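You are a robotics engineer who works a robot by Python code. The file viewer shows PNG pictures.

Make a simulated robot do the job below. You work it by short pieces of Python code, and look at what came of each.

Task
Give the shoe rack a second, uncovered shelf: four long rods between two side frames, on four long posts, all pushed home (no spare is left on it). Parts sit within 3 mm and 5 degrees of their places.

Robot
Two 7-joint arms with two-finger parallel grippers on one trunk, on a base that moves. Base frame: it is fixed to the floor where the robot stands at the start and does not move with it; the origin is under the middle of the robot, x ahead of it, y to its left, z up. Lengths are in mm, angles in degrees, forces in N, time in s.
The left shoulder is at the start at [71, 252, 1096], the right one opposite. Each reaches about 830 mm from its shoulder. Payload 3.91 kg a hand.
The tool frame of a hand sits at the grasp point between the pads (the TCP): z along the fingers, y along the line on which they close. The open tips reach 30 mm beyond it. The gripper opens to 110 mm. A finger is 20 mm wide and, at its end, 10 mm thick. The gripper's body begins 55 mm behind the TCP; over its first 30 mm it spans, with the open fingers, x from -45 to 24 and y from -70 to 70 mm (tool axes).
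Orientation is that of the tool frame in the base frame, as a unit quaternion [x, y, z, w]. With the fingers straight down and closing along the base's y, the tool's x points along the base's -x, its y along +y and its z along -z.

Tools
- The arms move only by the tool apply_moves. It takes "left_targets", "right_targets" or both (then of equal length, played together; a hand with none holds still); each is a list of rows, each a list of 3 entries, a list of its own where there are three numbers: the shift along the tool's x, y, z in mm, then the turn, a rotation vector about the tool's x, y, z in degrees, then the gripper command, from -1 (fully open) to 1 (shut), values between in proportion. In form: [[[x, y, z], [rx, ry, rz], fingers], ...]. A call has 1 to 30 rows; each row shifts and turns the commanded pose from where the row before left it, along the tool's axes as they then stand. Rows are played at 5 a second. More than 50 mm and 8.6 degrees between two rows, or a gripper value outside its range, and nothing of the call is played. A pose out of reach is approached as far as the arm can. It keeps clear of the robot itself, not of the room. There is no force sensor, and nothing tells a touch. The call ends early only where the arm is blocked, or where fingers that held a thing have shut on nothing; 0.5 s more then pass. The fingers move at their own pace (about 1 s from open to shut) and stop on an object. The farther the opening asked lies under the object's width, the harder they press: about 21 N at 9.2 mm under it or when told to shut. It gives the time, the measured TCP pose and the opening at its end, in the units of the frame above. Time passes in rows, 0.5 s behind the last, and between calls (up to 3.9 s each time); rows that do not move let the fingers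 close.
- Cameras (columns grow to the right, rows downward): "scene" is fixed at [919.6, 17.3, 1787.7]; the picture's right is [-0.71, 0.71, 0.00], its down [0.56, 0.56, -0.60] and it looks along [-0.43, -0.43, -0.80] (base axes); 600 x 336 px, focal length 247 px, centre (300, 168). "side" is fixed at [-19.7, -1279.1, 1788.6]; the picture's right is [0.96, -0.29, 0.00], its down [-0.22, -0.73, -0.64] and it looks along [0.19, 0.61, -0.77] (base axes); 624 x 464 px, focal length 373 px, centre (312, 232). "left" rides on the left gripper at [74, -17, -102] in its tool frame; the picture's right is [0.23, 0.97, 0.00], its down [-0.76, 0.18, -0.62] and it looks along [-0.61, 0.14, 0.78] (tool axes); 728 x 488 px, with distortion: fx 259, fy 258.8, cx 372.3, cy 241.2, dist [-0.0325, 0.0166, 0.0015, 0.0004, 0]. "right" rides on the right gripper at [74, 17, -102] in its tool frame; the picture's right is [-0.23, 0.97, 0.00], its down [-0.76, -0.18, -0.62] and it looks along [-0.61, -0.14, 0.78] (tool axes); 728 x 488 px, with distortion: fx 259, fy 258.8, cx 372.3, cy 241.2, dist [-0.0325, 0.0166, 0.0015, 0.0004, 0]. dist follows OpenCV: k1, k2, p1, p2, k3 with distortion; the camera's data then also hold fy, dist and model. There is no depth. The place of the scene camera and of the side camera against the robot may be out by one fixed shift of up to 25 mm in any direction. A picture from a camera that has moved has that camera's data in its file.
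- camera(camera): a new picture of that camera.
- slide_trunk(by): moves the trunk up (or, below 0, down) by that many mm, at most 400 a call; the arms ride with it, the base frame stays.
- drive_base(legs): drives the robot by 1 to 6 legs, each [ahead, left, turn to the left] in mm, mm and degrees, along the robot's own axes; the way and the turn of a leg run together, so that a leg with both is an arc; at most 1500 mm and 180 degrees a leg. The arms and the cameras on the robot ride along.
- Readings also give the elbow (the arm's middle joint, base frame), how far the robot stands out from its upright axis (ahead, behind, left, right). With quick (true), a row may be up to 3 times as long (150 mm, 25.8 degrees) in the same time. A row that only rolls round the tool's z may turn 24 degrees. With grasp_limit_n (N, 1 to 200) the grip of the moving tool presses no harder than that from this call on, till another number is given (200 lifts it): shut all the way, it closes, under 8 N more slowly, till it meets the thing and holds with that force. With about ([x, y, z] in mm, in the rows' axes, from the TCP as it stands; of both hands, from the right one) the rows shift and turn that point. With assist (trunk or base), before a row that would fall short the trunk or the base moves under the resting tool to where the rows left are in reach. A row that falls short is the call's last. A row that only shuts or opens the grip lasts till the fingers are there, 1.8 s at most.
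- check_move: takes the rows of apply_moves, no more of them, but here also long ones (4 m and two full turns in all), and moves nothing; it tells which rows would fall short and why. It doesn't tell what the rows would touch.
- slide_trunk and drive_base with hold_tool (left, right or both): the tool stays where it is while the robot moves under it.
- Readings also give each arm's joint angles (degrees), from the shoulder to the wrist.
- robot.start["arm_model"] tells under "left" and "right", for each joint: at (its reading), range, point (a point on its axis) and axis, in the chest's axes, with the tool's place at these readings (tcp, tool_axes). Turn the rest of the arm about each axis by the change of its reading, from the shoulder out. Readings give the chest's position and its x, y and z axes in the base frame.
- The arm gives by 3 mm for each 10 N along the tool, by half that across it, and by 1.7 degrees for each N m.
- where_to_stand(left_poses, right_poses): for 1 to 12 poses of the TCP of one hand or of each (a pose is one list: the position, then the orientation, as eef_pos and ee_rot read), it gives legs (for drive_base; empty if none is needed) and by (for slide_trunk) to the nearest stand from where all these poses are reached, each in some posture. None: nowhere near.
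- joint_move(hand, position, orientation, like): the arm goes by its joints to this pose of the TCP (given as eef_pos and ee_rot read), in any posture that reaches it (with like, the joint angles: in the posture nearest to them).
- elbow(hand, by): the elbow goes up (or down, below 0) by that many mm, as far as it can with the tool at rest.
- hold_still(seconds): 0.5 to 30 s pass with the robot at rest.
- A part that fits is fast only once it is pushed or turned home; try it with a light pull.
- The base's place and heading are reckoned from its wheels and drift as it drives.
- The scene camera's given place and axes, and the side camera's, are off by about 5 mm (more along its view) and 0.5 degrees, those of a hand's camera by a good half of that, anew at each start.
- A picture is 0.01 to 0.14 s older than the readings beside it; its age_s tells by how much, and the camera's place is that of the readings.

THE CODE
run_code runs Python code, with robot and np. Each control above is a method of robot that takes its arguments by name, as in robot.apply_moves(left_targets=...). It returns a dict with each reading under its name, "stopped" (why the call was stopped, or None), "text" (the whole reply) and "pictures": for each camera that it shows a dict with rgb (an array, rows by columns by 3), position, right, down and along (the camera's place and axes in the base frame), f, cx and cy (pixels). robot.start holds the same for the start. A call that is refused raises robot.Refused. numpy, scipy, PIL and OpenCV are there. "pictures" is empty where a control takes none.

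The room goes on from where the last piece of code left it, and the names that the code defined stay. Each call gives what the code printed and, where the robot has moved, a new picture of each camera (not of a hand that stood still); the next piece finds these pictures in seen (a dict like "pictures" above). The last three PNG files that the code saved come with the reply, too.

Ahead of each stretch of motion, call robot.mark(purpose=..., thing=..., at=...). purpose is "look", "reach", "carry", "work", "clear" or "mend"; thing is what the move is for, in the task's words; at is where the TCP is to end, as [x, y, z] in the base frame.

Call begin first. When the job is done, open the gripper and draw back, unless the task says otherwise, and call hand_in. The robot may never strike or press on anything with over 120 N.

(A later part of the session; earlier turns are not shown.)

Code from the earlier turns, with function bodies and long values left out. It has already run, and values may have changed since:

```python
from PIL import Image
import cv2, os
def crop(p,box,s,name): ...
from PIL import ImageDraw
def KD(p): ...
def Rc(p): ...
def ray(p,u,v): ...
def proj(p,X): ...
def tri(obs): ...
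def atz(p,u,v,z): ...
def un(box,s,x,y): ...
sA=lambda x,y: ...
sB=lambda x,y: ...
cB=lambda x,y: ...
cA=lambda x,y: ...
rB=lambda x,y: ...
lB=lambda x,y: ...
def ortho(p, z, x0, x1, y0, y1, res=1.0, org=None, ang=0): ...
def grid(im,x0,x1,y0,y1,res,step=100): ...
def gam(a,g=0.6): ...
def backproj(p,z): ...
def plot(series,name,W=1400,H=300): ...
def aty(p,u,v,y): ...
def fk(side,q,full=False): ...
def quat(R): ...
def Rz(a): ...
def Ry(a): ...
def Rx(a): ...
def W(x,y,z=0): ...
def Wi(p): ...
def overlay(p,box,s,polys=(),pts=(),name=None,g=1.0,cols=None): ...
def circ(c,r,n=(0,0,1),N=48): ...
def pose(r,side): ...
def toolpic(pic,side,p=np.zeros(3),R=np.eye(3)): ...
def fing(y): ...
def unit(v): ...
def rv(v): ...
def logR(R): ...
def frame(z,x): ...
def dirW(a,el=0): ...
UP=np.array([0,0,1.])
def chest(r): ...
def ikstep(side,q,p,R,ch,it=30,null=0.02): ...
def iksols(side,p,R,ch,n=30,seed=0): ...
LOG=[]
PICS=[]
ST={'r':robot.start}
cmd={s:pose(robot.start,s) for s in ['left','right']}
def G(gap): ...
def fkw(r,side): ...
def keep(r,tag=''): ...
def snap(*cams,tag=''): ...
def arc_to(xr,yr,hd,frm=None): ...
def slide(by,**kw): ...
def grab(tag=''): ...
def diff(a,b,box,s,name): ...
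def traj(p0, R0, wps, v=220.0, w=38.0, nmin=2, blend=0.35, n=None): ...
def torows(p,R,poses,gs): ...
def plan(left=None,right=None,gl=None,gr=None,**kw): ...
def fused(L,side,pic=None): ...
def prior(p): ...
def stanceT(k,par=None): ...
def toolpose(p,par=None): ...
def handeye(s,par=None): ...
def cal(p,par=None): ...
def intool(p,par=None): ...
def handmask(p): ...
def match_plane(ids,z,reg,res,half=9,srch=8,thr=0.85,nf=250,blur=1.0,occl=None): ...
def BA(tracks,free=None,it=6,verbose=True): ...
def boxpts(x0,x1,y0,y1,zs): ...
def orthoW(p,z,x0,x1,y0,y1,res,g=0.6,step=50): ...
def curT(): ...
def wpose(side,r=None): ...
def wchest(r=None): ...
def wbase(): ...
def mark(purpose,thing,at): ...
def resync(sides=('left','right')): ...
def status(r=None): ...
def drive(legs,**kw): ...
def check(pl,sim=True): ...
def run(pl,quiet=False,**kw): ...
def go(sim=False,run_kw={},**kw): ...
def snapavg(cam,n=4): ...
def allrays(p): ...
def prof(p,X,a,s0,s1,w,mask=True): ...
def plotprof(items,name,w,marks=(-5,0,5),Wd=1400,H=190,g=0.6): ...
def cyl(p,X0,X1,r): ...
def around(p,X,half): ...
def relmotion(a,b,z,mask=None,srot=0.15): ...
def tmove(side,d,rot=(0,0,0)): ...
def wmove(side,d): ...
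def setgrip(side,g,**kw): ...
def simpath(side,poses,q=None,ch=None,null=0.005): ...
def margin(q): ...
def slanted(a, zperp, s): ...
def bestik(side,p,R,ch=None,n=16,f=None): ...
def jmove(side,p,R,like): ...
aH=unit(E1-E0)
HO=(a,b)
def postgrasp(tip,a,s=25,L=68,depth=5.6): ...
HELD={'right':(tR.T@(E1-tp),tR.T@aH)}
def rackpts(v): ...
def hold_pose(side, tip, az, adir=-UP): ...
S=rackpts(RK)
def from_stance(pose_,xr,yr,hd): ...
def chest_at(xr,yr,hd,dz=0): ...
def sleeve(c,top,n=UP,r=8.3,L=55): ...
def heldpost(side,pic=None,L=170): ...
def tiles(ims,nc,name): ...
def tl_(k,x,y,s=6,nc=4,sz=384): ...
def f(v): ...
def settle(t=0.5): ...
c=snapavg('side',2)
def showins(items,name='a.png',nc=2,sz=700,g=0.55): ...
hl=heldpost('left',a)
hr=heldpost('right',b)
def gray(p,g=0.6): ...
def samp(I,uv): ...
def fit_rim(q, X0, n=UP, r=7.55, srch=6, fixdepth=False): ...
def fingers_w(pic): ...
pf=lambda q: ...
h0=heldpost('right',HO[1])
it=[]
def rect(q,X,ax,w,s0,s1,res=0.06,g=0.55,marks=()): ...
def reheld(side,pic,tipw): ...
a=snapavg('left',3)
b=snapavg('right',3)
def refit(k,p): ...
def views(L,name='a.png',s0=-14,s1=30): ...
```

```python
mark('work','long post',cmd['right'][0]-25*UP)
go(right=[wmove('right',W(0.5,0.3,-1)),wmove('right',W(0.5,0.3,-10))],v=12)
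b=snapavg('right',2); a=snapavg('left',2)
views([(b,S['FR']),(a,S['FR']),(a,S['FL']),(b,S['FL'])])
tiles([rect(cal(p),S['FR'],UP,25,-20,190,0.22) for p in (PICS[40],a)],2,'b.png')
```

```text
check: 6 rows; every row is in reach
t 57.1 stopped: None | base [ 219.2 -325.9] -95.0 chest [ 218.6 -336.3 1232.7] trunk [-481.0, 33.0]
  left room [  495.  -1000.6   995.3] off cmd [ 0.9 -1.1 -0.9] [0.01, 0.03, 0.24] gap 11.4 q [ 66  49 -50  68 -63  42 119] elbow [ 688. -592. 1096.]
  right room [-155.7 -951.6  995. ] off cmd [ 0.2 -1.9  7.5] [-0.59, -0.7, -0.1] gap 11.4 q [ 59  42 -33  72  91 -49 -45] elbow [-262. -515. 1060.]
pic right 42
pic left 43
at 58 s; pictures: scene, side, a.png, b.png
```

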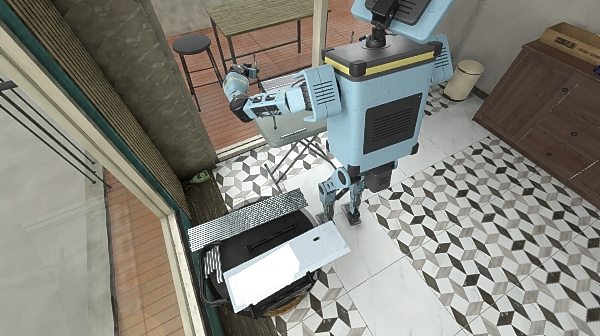

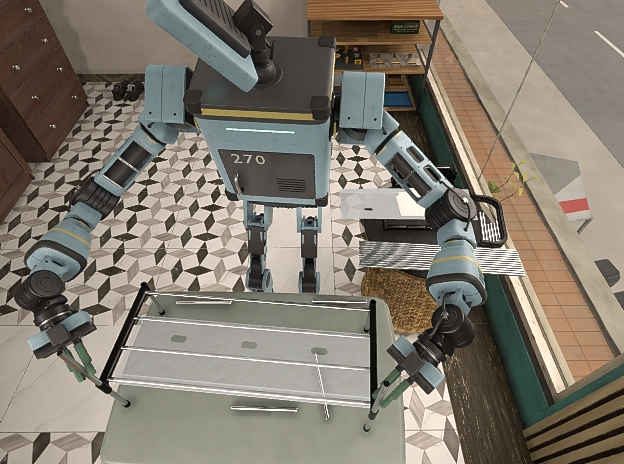

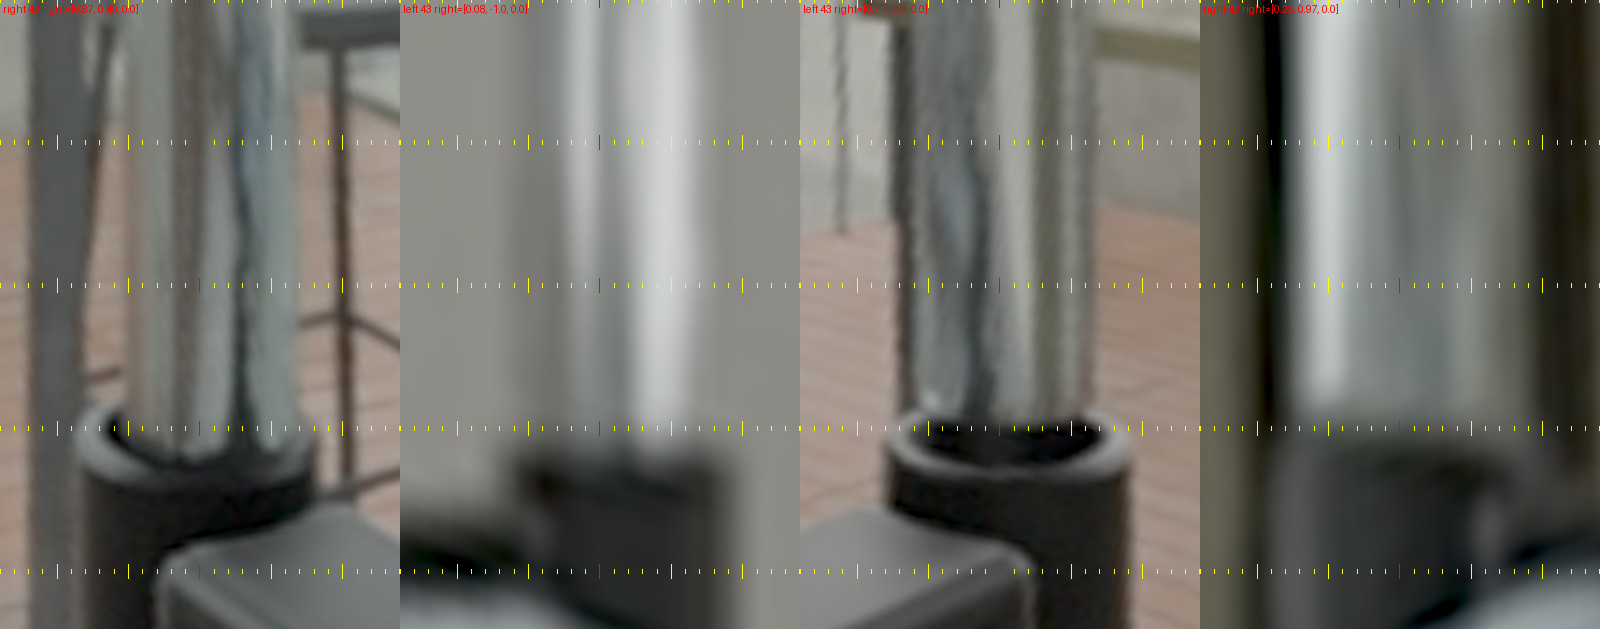

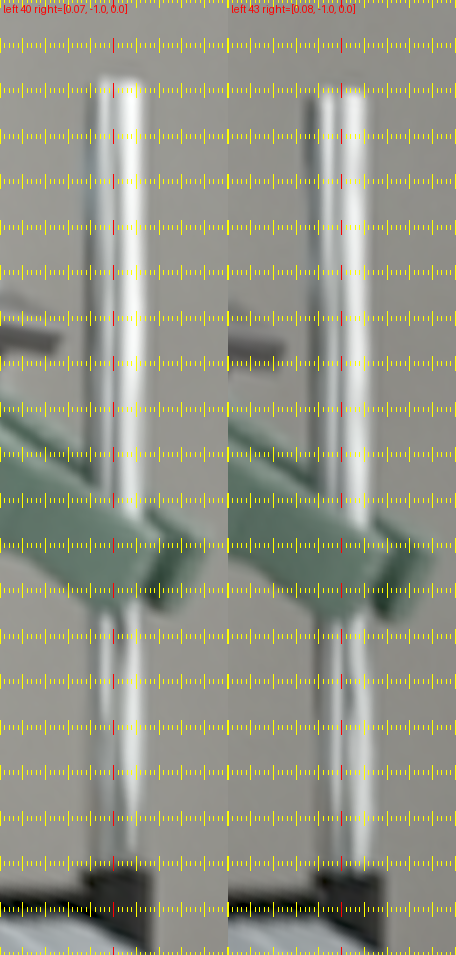

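```python
mark('mend','long post',cmd['right'][0]+8*UP)
go(right=[wmove('right',W(0,0,7)),wmove('right',W(-0.5,-0.3,8.5))],v=20)
settle(); b=snapavg('right',3); a=snapavg('left',3)
def viewtool(L,name='b.png',nc=4):
    tiles([rect(intool(p),HELD[p['cam']][0],-HELD[p['cam']][1],12,-14,10,0.06) for p in L],nc,name)
viewtool([PICS[38],PICS[41],PICS[42],b])
views([(b,S['FR']),(a,S['FR']),(a,S['FL']),(b,S['FL'])])
for L in LOG[-8:]: print(L['clock'],L['right_joint angles'],L['right_eef_pos'],L['chest position'])
```

```text
check: 4 rows; every row is in reach
t 58.8 stopped: None | base [ 219.2 -325.9] -95.0 chest [ 217.8 -336.6 1233.1] trunk [-481.0, 33.0]
  left room [  494.8 -1001.1   996.3] off cmd [ 0.6 -1.6  0.1] [0.01, 0.03, 0.22] gap 11.4 q [ 66  49 -50  69 -63  42 119] elbow [ 688. -592. 1096.]
  right room [-154.3 -950.7  996. ] off cmd [ 2.1 -0.8  0.1] [0.01, -0.25, -0.19] gap 11.4 q [ 60  42 -33  73  90 -50 -44] elbow [-263. -515. 1061.]
pic right 44
pic left 45
51.3 [58.1, 50.5, -36.0, 100.2, 77.1, -48.5, -15.0] [-322.6, -840.3, 1065.0] [114.0, -387.4, 1232.5]
53.4 [61.3, 42.1, -33.9, 71.9, 89.9, -50.2, -42.9] [-410.6, -883.6, 1006.9] [113.7, -387.7, 1232.5]
53.9 [61.3, 42.1, -33.9, 71.9, 89.9, -50.2, -42.9] [-410.6, -883.4, 1006.8] [113.8, -387.7, 1232.5]
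55.0 [59.9, 42.4, -33.4, 72.2, 90.4, -49.6, -43.9] [-410.8, -879.2, 996.4] [113.8, -387.8, 1232.5]
55.5 [59.9, 42.4, -33.4, 72.2, 90.3, -49.7, -43.8] [-410.8, -879.1, 996.1] [113.8, -387.7, 1232.5]
57.1 [59.2, 42.1, -32.8, 71.9, 91.0, -49.0, -45.1] [-410.6, -879.7, 994.8] [116.1, -388.5, 1232.7]
58.8 [59.5, 42.4, -33.2, 72.6, 90.2, -49.5, -43.8] [-408.8, -879.8, 996.1] [115.3, -388.5, 1233.1]
59.3 [59.6, 42.4, -33.3, 72.6, 90.1, -49.5, -43.7] [-408.9, -879.8, 996.6] [115.4, -388.4, 1233.2]
at 59 s; pictures: scene, side, b.png, a.png
```

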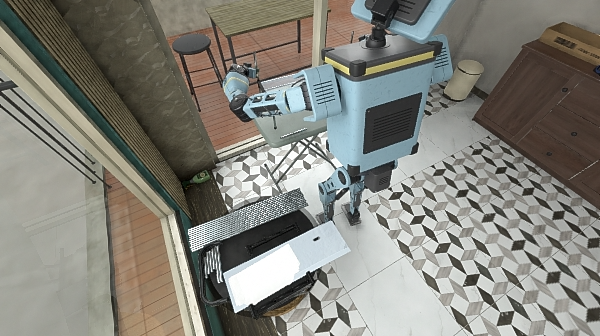

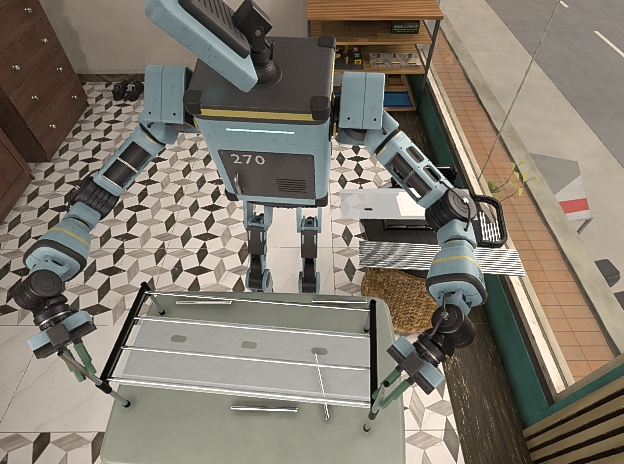

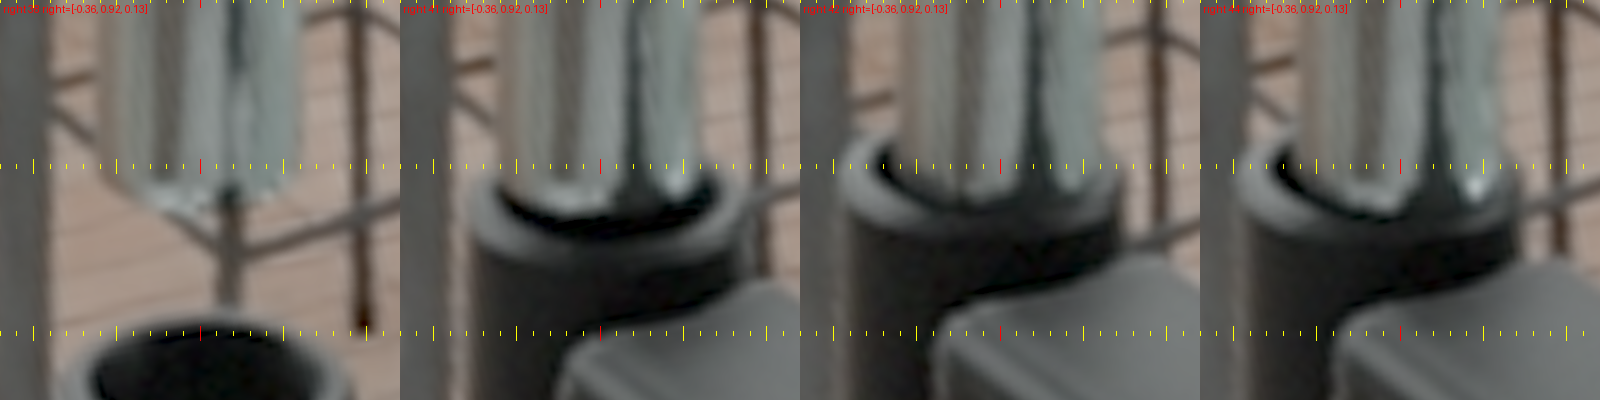

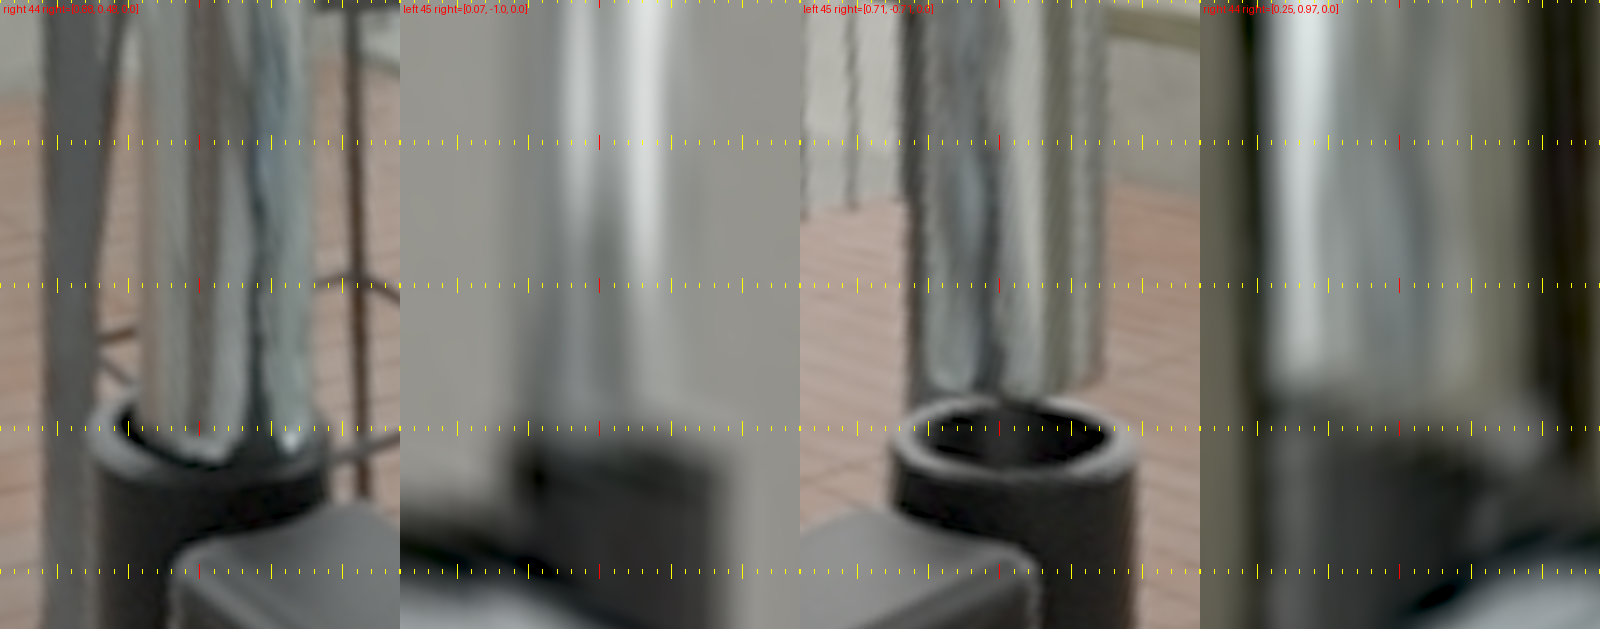

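```python
go(right=[wmove('right',W(-0.8,-1.3,0))],v=20)
b0=snapavg('right',2); a0=snapavg('left',2)
settle(); b=snapavg('right',3); a=snapavg('left',3)
viewtool([PICS[44],b0,b,PICS[45],a0,a],nc=3)
views([(b,S['FR']),(a,S['FR']),(a,S['FL']),(b,S['FL'])])
```

```text
check: 2 rows; every row is in reach
t 60.0 stopped: None | base [ 219.2 -325.9] -95.0 chest [ 217.9 -336.4 1233.3] trunk [-481.0, 33.0]
  left room [  494.8 -1001.1   996.6] off cmd [ 0.7 -1.6  0.3] [-0.0, 0.03, 0.22] gap 11.4 q [ 66  49 -50  69 -63  42 119] elbow [ 688. -592. 1096.]
  right room [-156.7 -951.2  996.2] off cmd [0.5 0.1 0.3] [0.07, -0.25, -0.12] gap 11.4 q [ 60  42 -33  72  90 -50 -44] elbow [-264. -512. 1061.]
pic right 46
pic left 47
pic right 48
pic left 49
at 61 s; pictures: scene, side, b.png, a.png
```

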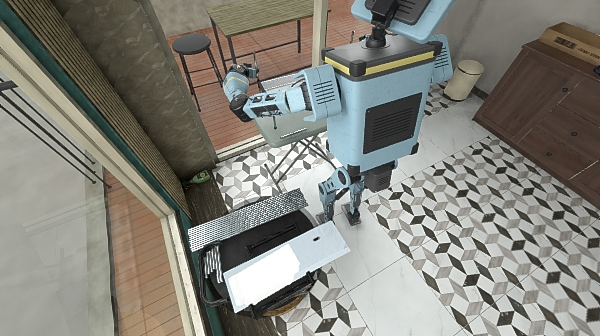

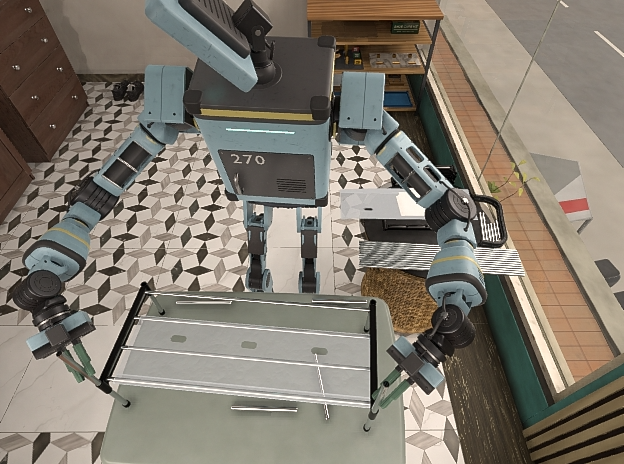

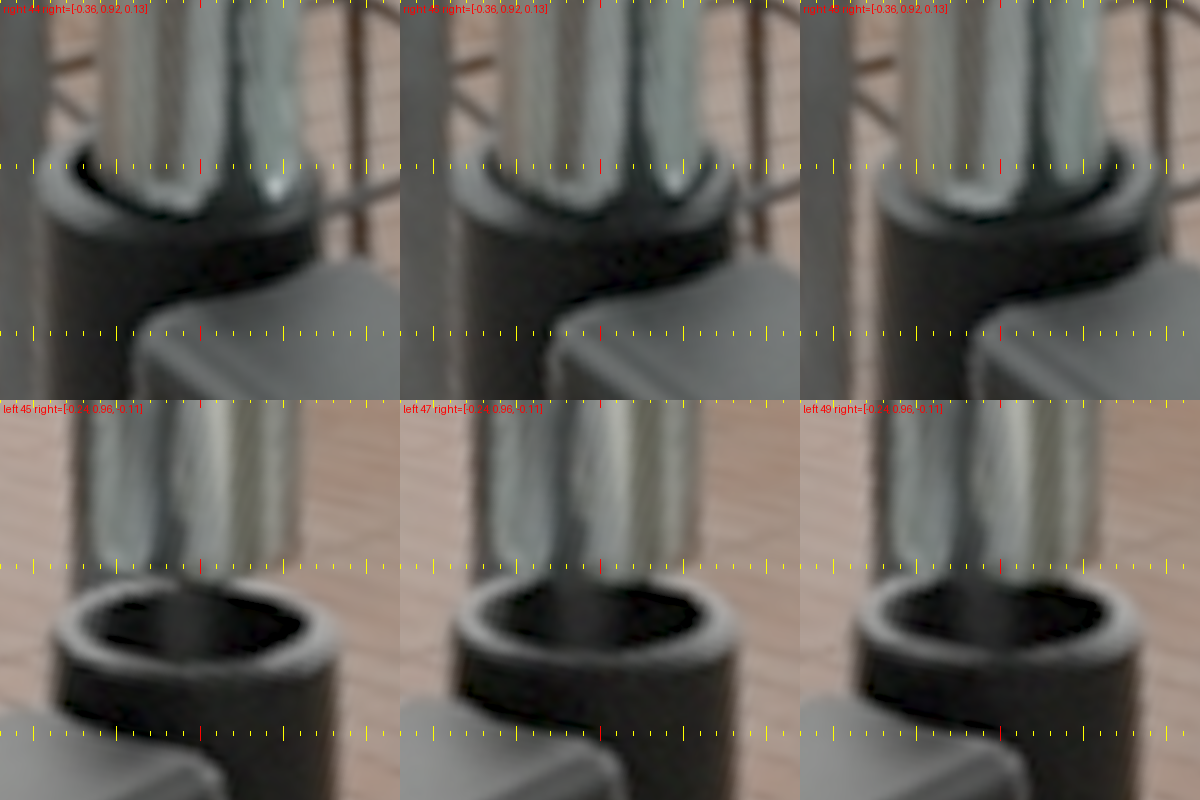

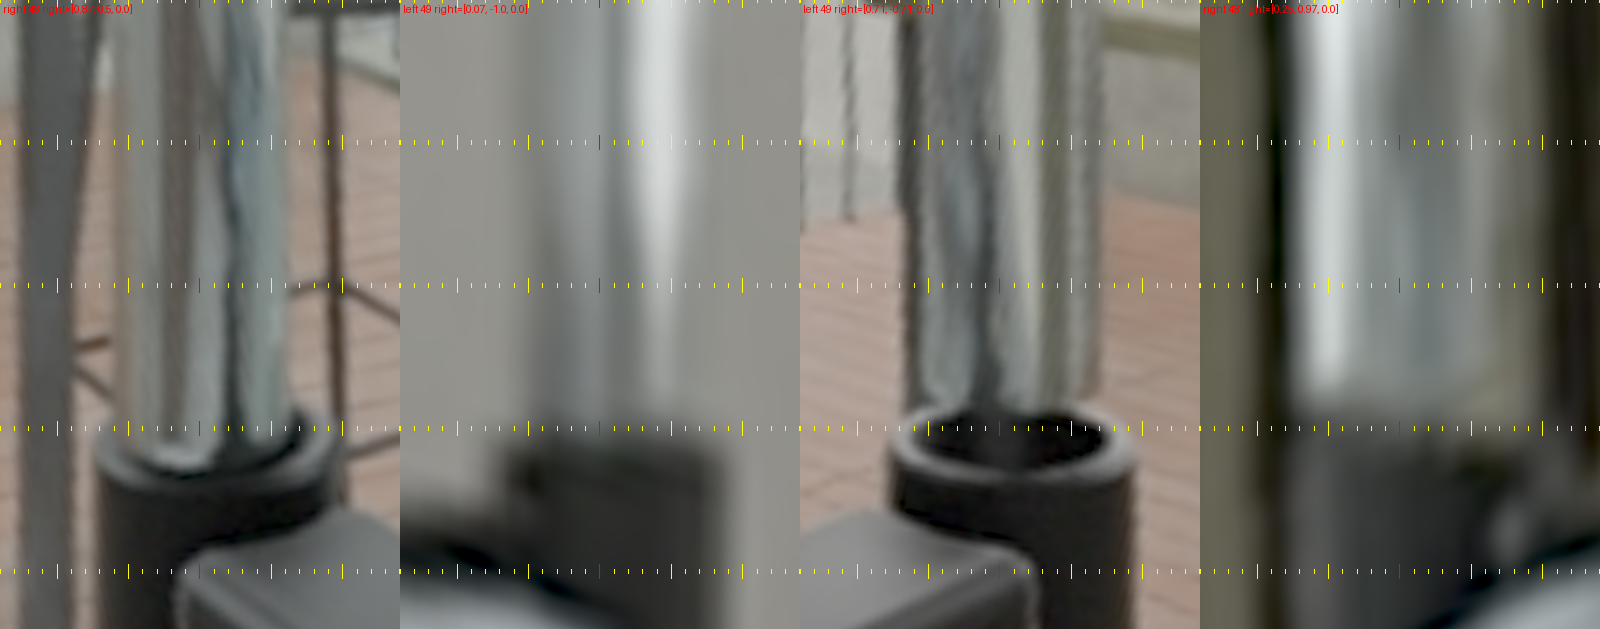

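```python
def shift(p0,p1,X,half=12):
    q=cal(p0); u,v=np.round(proj(q,X)[0]).astype(int); A=gray(p0).astype(np.float32); B=gray(p1).astype(np.float32)
    T=A[max(0,v-half):v+half+1,u-half:u+half+1]; M=np.array([[1,0,u-half],[0,1,max(0,v-half)]],np.float32)
    _,M2=cv2.findTransformECC(T,B,M.copy(),cv2.MOTION_TRANSLATION,(3,100,1e-5),None,3); d=M2[:,2]-M[:,2]
    n=-unit(np.cross(X-q['position'],UP)); J=np.c_[proj(q,X+n)[0]-proj(q,X)[0],proj(q,X+UP)[0]-proj(q,X)[0]]
    return -np.linalg.solve(J,d)
r0,l0=PICS[48],PICS[49]
for i in (41,42,44,46): print(i,np.round(shift(r0,PICS[i],S['FR']-16*UP,16),2).tolist())
for k in range(6):
    settle(); b=PICS[keep(robot.camera(camera='right'))['right']]; a=PICS[keep(robot.camera(camera='left'))['left']]
    print(ST['r']['clock'],'R',np.round(shift(r0,b,S['FR']-16*UP,16),2).tolist(),Wi(wpose('right')[0]),'L',np.round(shift(l0,a,S['FL']-16*UP,16),2).tolist(),Wi(wpose('left')[0]))
```

```text
41 [0.56, 1.67]
42 [2.17, -0.22]
44 [2.19, 0.08]
46 [1.21, -0.12]
61.0 R [-0.07, -0.2] [-156.8 -951.1  996.1] L [0.08, 0.07] [  495.  -1001.1   996.3]
61.5 R [-0.03, -0.32] [-156.8 -951.   996.1] L [0.1, -0.02] [  495.  -1001.1   996.3]
62.0 R [0.01, -0.36] [-157.  -951.1  995.9] L [0.08, -0.11] [  495.  -1001.1   996.3]
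62.6 R [0.03, -0.36] [-157.  -951.1  995.8] L [0.1, -0.14] [  495.  -1001.1   996.3]
63.1 R [0.03, -0.39] [-157.  -951.1  995.8] L [0.08, -0.14] [  495.  -1001.1   996.2]
63.6 R [0.02, -0.39] [-157.  -951.1  995.8] L [0.1, -0.16] [  495.  -1001.1   996.2]
at 64 s; pictures: scene, side
```

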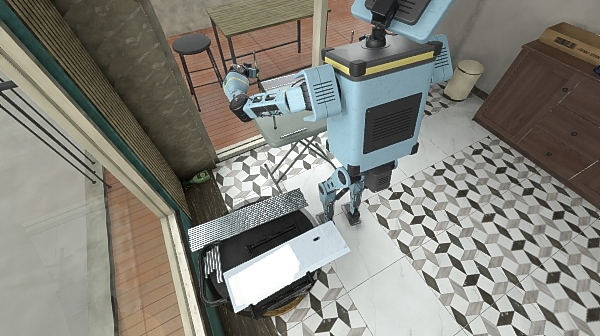

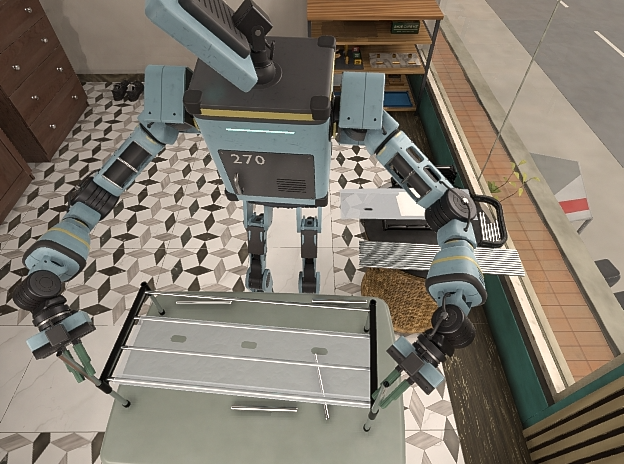

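```python
mark('work','long post',cmd['right'][0]-25*UP)
go(right=[wmove('right',W(0.9,0.4,-1.0))],v=20)
settle(1.0); b=snapavg('right',3); a=snapavg('left',3)
print(shift(r0,b,S['FR']-16*UP,16),shift(l0,a,S['FL']-16*UP,16))
viewtool([r0,b,l0,a])
views([(b,S['FR']),(a,S['FR']),(a,S['FL']),(b,S['FL'])])
```

```text
check: 2 rows; every row is in reach
t 64.0 stopped: None | base [ 219.2 -325.9] -95.0 chest [ 218.  -336.2 1233.3] trunk [-481.0, 33.0]
  left room [  495.1 -1001.    996.4] off cmd [ 0.9 -1.5  0.2] [-0.02, 0.0, 0.24] gap 11.4 q [ 66  49 -50  69 -63  42 119] elbow [ 688. -592. 1096.]
  right room [-155.8 -951.6  995.7] off cmd [ 0.5 -0.8  0.7] [-0.08, -0.28, -0.07] gap 11.4 q [ 60  42 -33  72  90 -50 -44] elbow [-263. -515. 1061.]
pic right 62
pic left 63
[ 0.1 -0.4] [-0.6 -0. ]
at 66 s; pictures: scene, side, b.png, a.png
```

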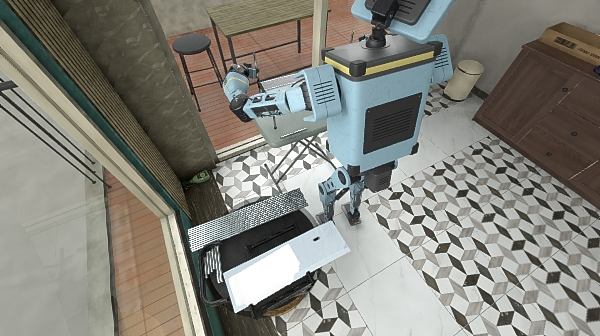

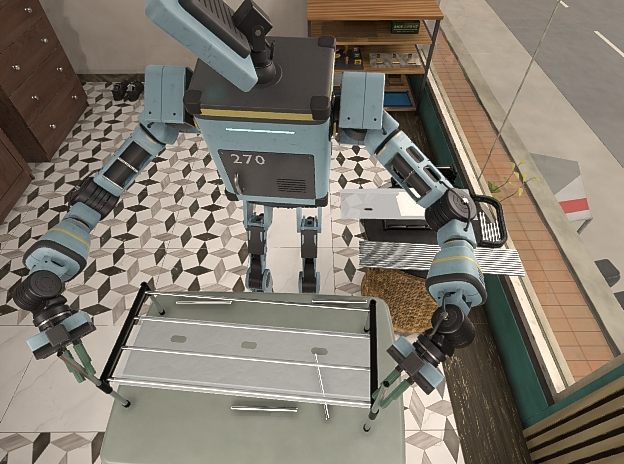

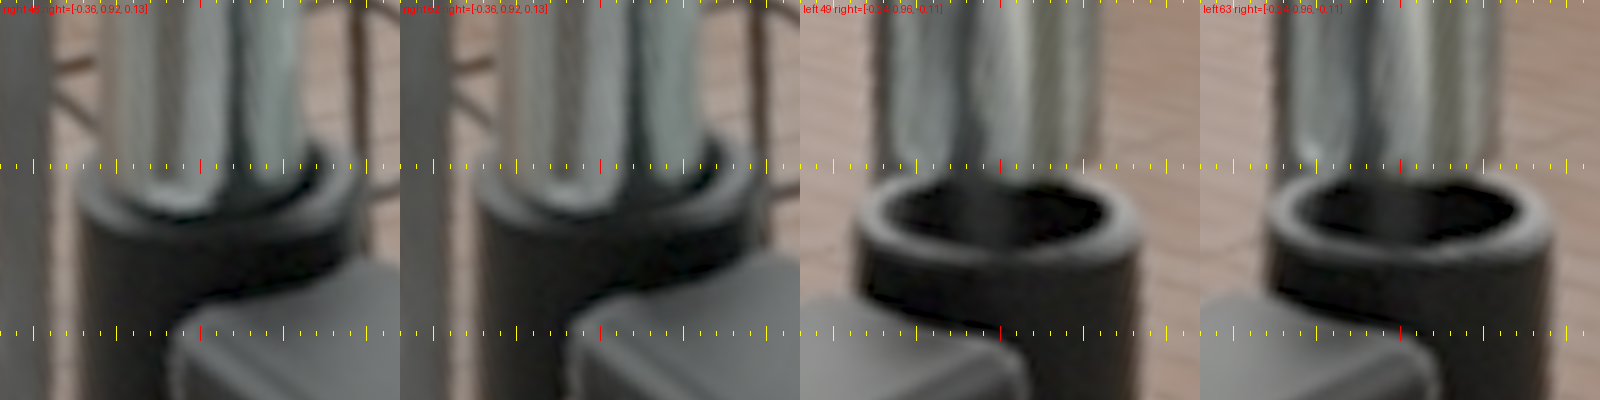

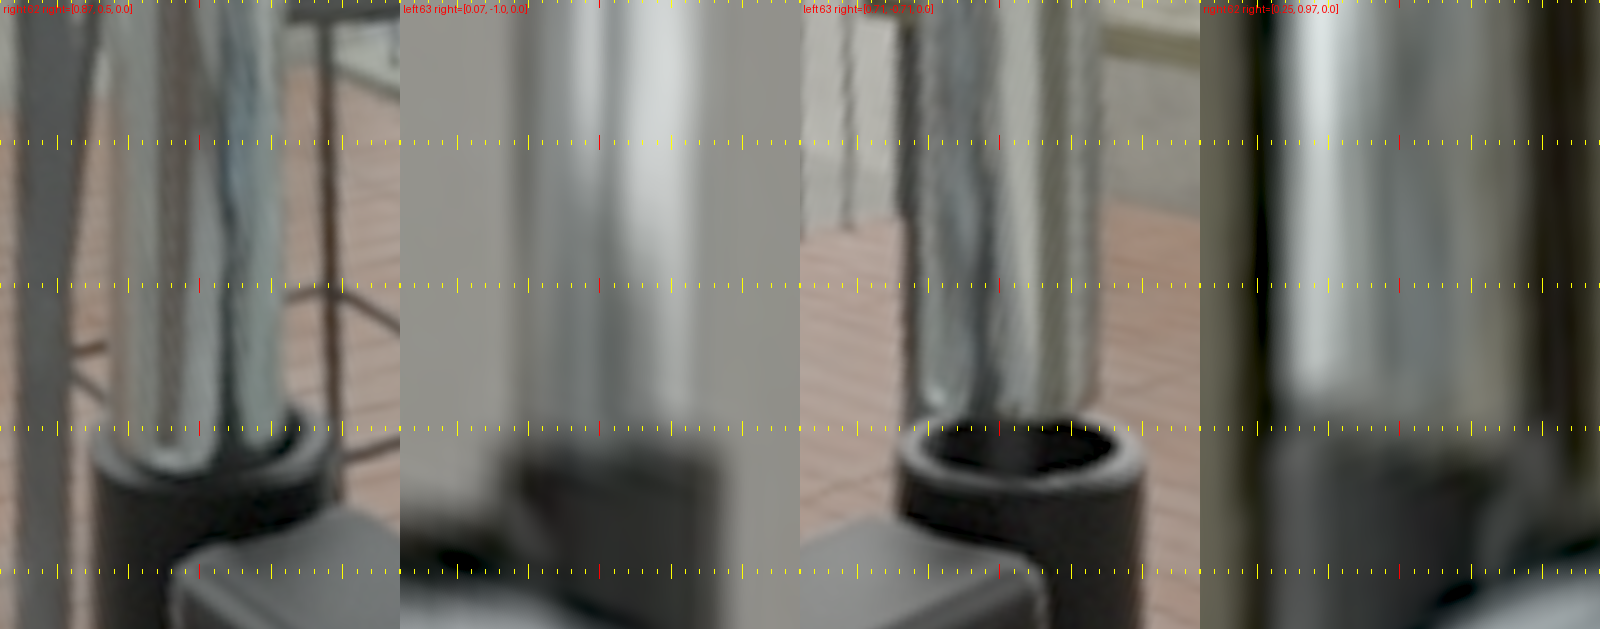

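```python
r0,l0=b,a
go(right=[wmove('right',W(0,0,2.2)),wmove('right',W(0.87,0.5,2.4))],left=[wmove('left',W(0.45,-0.45,-2))],n=3)
settle(1.0); b=snapavg('right',3); a=snapavg('left',3); status()
print(np.round(shift(r0,b,S['FR']-16*UP,16),2).tolist(),np.round(shift(l0,a,S['FL']-16*UP,16),2).tolist())
viewtool([r0,b,l0,a])
views([(b,S['FR']),(a,S['FR']),(a,S['FL']),(b,S['FL'])])
```

```text
check: 3 rows; every row is in reach
t 66.7 stopped: None | base [ 219.2 -325.9] -95.0 chest [ 217.9 -336.4 1233.2] trunk [-481.0, 33.0]
  left room [  494.8 -1001.    995.7] off cmd [ 0.2 -1.   1.5] [-0.01, 0.02, 0.25] gap 11.4 q [ 66  49 -50  69 -63  42 119] elbow [ 688. -592. 1096.]
  right room [-154.7 -950.7  996.1] off cmd [ 0.7 -0.4 -1.3] [0.15, -0.21, -0.07] gap 11.4 q [ 60  42 -33  72  90 -50 -44] elbow [-264. -516. 1063.]
pic right 64
pic left 65
t 67.7 stopped: None | base [ 219.2 -325.9] -95.0 chest [ 217.9 -336.3 1233.3] trunk [-481.0, 33.0]
  left room [  494.4 -1000.8   995.2] off cmd [-0.2 -0.8  1. ] [0.08, 0.07, 0.18] gap 11.4 q [ 66  49 -50  69 -63  42 119] elbow [ 686. -592. 1095.]
  right room [-154.8 -950.7  996.3] off cmd [ 0.6 -0.3 -1. ] [0.13, -0.22, -0.05] gap 11.4 q [ 60  42 -33  72  90 -50 -44] elbow [-264. -516. 1063.]
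[1.9, 1.7] [0.62, -1.36]
at 68 s; pictures: scene, side, b.png, a.png
```

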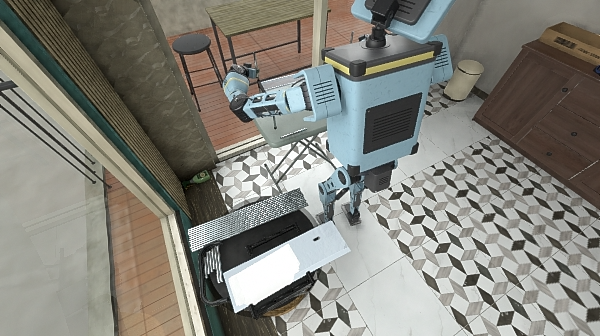

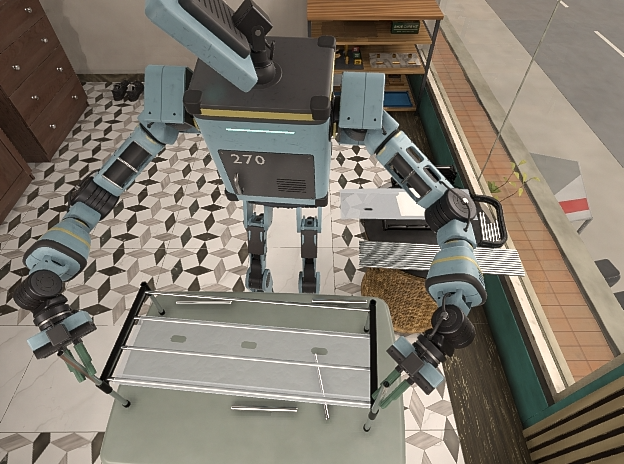

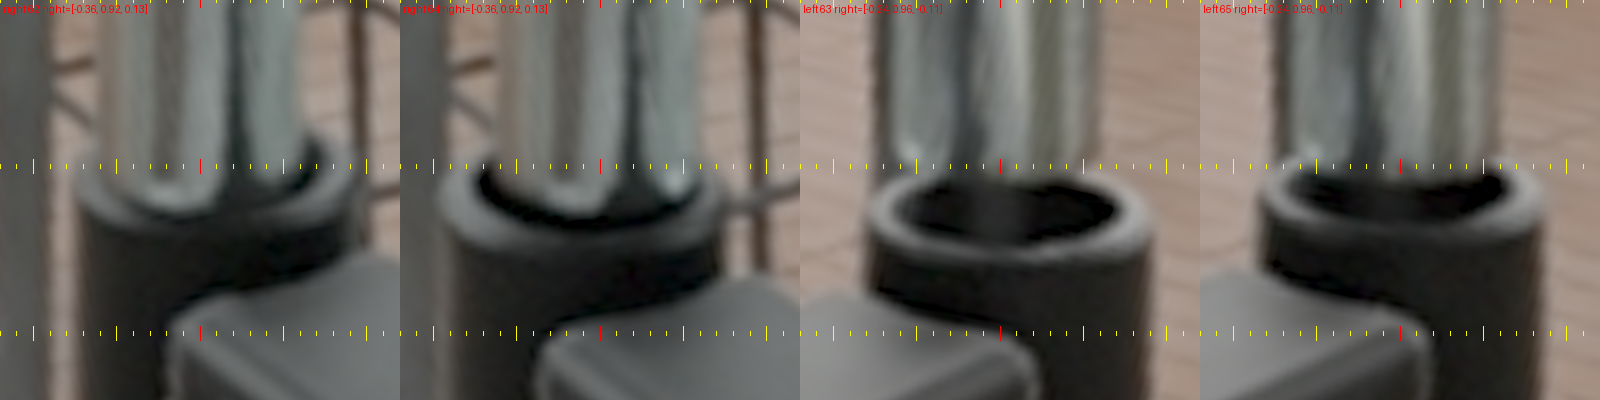

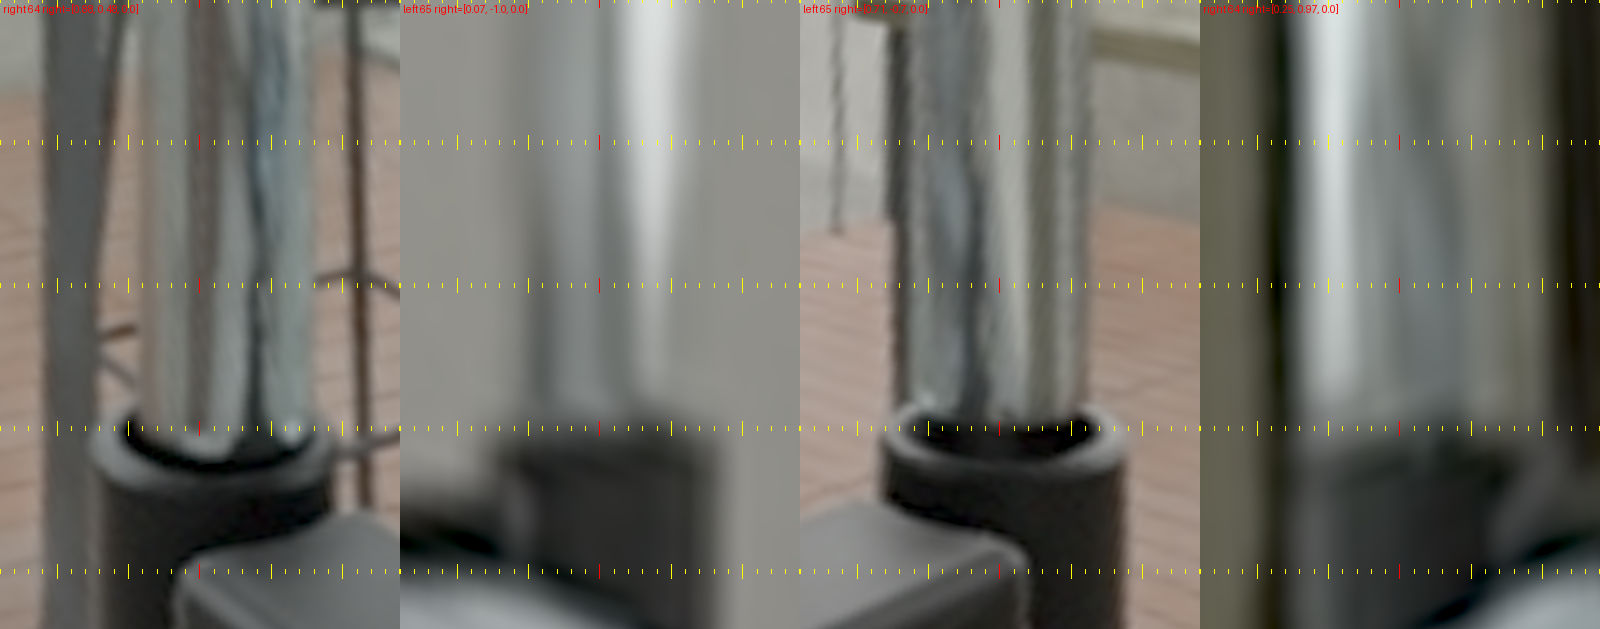

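```python
r0,l0=b,a
go(right=[wmove('right',W(-0.85,-0.45,0))],left=[wmove('left',W(0.45,0.15,-0.5))],n=1,run_kw=dict(quiet=True))
settle(0.5); b1=snapavg('right',2)
go(right=[wmove('right',W(0,0,-4))],n=4)
settle(0.5); b=snapavg('right',3); a=snapavg('left',3)
print(np.round(shift(r0,b1,S['FR']-16*UP,16),2).tolist(),np.round(shift(l0,a,S['FL']-16*UP,16),2).tolist())
viewtool([b1,b,l0,a])
views([(b,S['FR']),(a,S['FR']),(a,S['FL']),(b,S['FL'])])
```

```text
check: 1 rows; every row is in reach
pic right 66
check: 4 rows; every row is in reach
t 69.7 stopped: None | base [ 219.2 -325.9] -95.0 chest [ 217.9 -336.3 1233.3] trunk [-481.0, 33.0]
  left room [  494.6 -1000.7   993.9] off cmd [-0.4 -0.9  0.1] [0.02, -0.01, 0.22] gap 11.4 q [ 66  49 -50  68 -63  42 118] elbow [ 686. -592. 1095.]
  right room [-155.9 -951.1  994. ] off cmd [ 0.3 -0.3  0.7] [0.03, -0.34, -0.09] gap 11.4 q [ 60  42 -33  72  90 -50 -44] elbow [-261. -515. 1060.]
pic right 67
pic left 68
[0.01, 1.26] [0.44, -1.15]
at 70 s; pictures: scene, right, side, b.png, a.png
```

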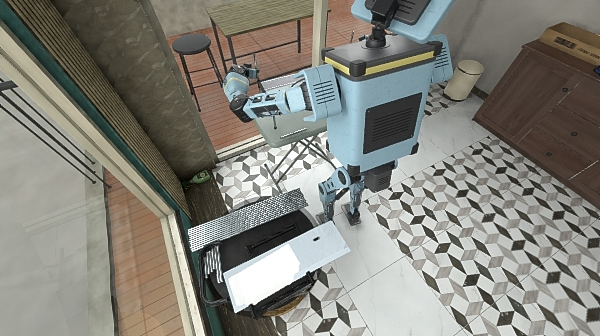

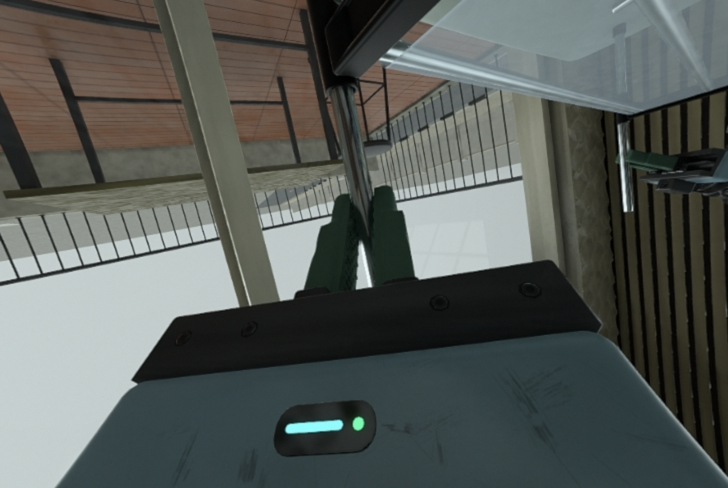

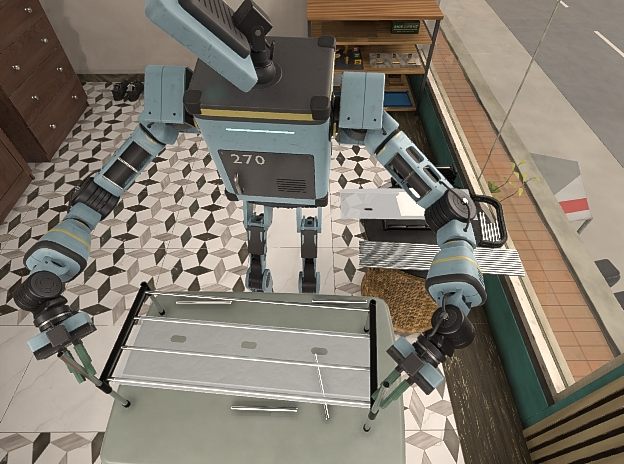

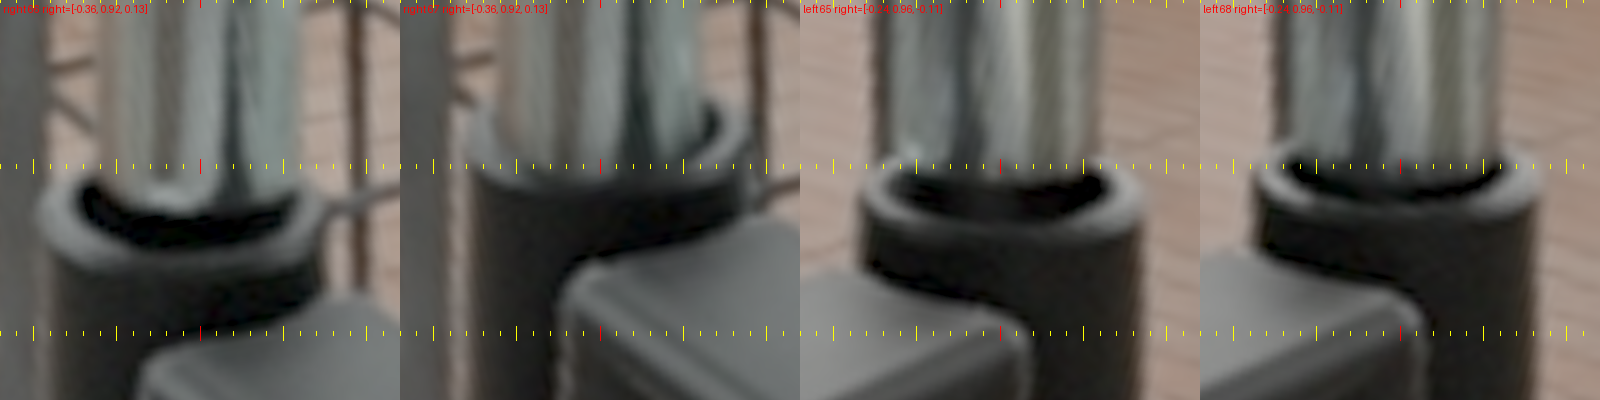

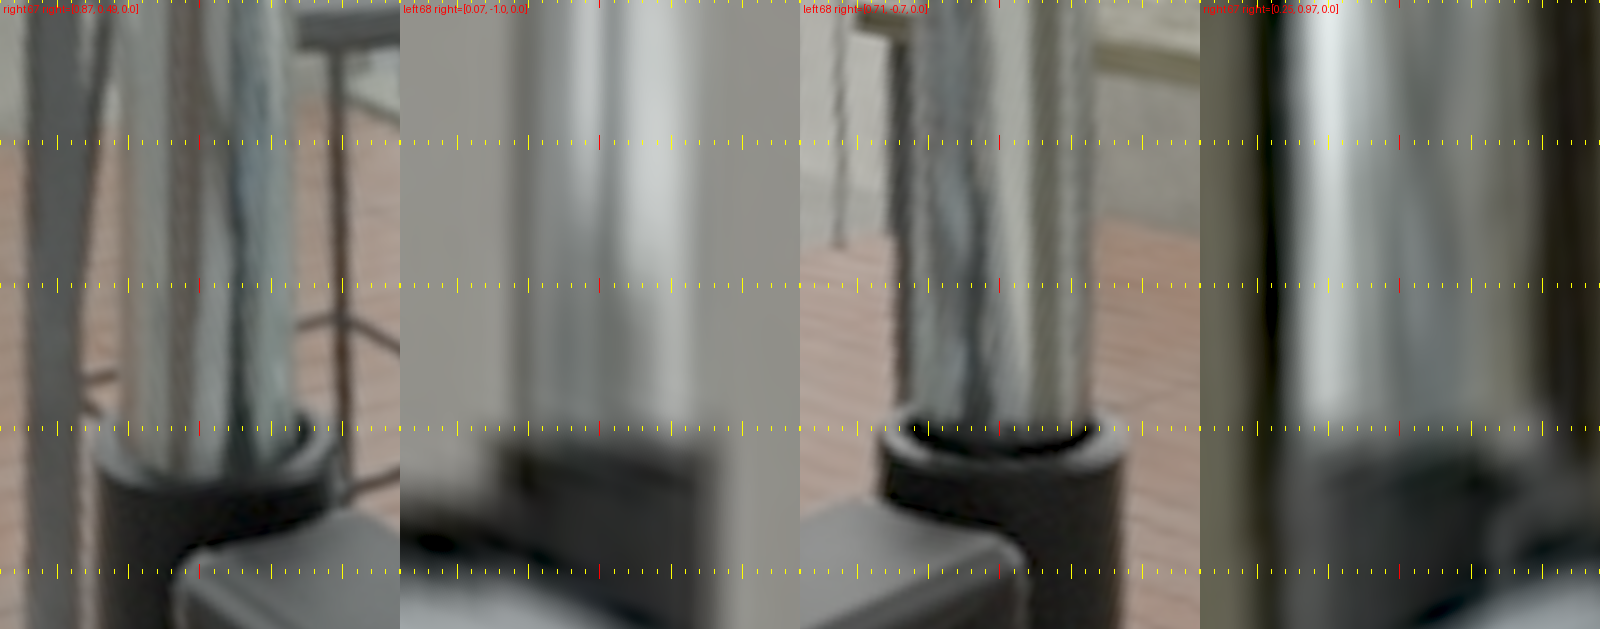

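```python
go(left=[wmove('left',W(-0.1,0.1,-6))],right=[wmove('right',W(0,0,-3))],n=4)
settle(0.5); b=snapavg('right',2); a=snapavg('left',2); status()
viewtool([b,a])
def tipdepth(side,k): return round(float(S[k][2]-heldpost(side)[1][2]),1)
print(tipdepth('right','FR'),tipdepth('left','FL'))
```

```text
check: 4 rows; every row is in reach
t 71.4 stopped: None | base [ 219.2 -325.9] -95.0 chest [ 217.5 -336.4 1232.1] trunk [-481.0, 33.0]
  left room [  495.9 -1001.8   991.9] off cmd [ 1.  -2.1  4.1] [-0.51, 0.47, 0.24] gap 11.4 q [ 65  49 -49  68 -62  42 117] elbow [ 686. -592. 1095.]
  right room [-155.7 -950.4  988.9] off cmd [ 0.6  0.4 -1.5] [0.05, -0.24, -0.12] gap 11.4 q [ 59  42 -33  72  90 -49 -45] elbow [-262. -516. 1057.]
pic right 69
pic left 70
t 71.9 stopped: None | base [ 219.2 -325.9] -95.0 chest [ 217.4 -336.5 1232.1] trunk [-481.0, 33.0]
  left room [  495.9 -1001.8   991.8] off cmd [ 0.9 -2.1  4.1] [-0.48, 0.49, 0.26] gap 11.4 q [ 65  49 -49  68 -62  42 117] elbow [ 686. -592. 1095.]
  right room [-155.5 -950.4  989.2] off cmd [ 0.7  0.4 -1.2] [0.07, -0.25, -0.15] gap 11.4 q [ 59  42 -33  72  90 -49 -45] elbow [-262. -516. 1057.]
7.5 2.0
at 72 s; pictures: scene, right, side, b.png
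```

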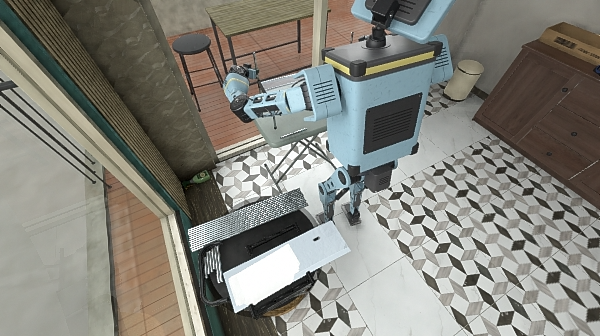

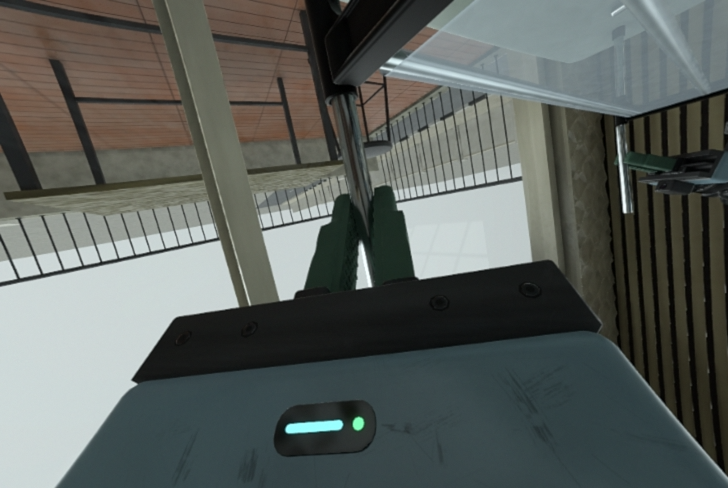

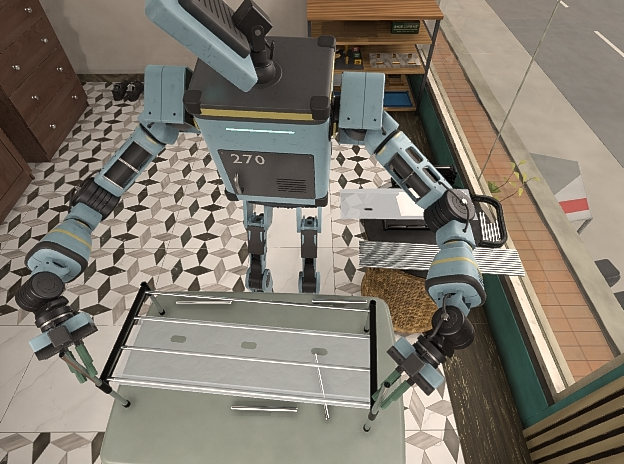

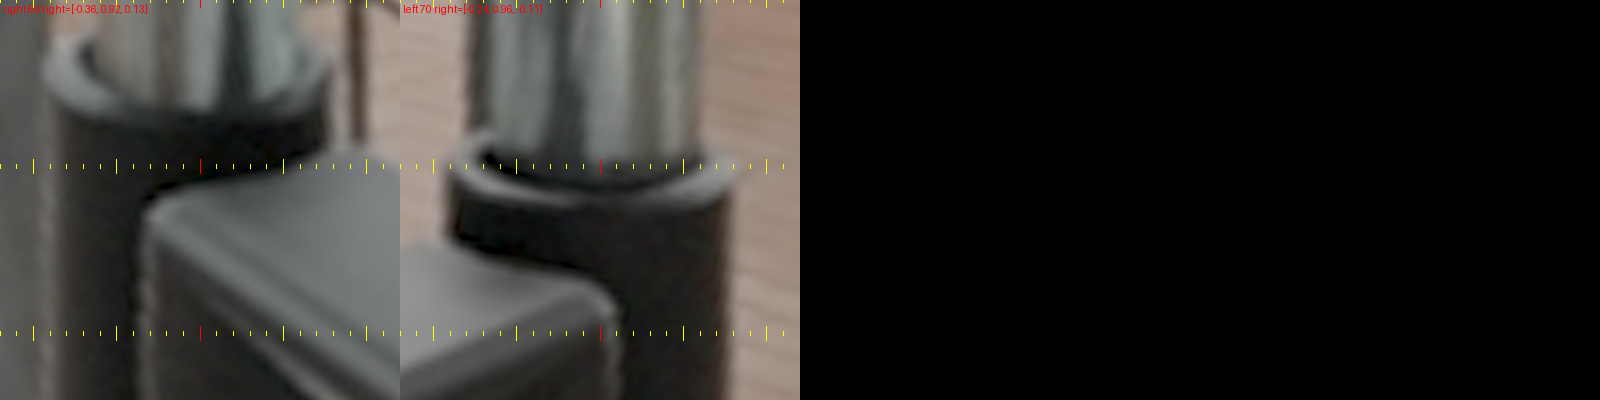

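```python
b=snapavg('right',5); c=snapavg('side',5)
tiles([rect(cal(p),S['FL'],UP,14,-14,30,0.07,g=1.0) for p in (PICS[38],PICS[67],b)]+[rect(cal(a),S['FR'],UP,14,-14,30,0.07,g=1.0)],4,'a.png')
def rimtool(p,X0):
    # front half of the rim's outer edge and the sleeve's sides, in the tool frame
    q=intool(p); tt,d=HELD[p['cam']]; return prof(q,tt,-d,X0-12,X0-8,12)
plotprof([(i,rimtool(PICS[i],s)) for i,s in [(69,5.7),(67,2.3),(70,0),(68,-1)]],'b.png',12,marks=(-8.5,0,8.5))
```

```text
pic right 71
pic side 72
at 72 s; pictures: a.png, b.png
```

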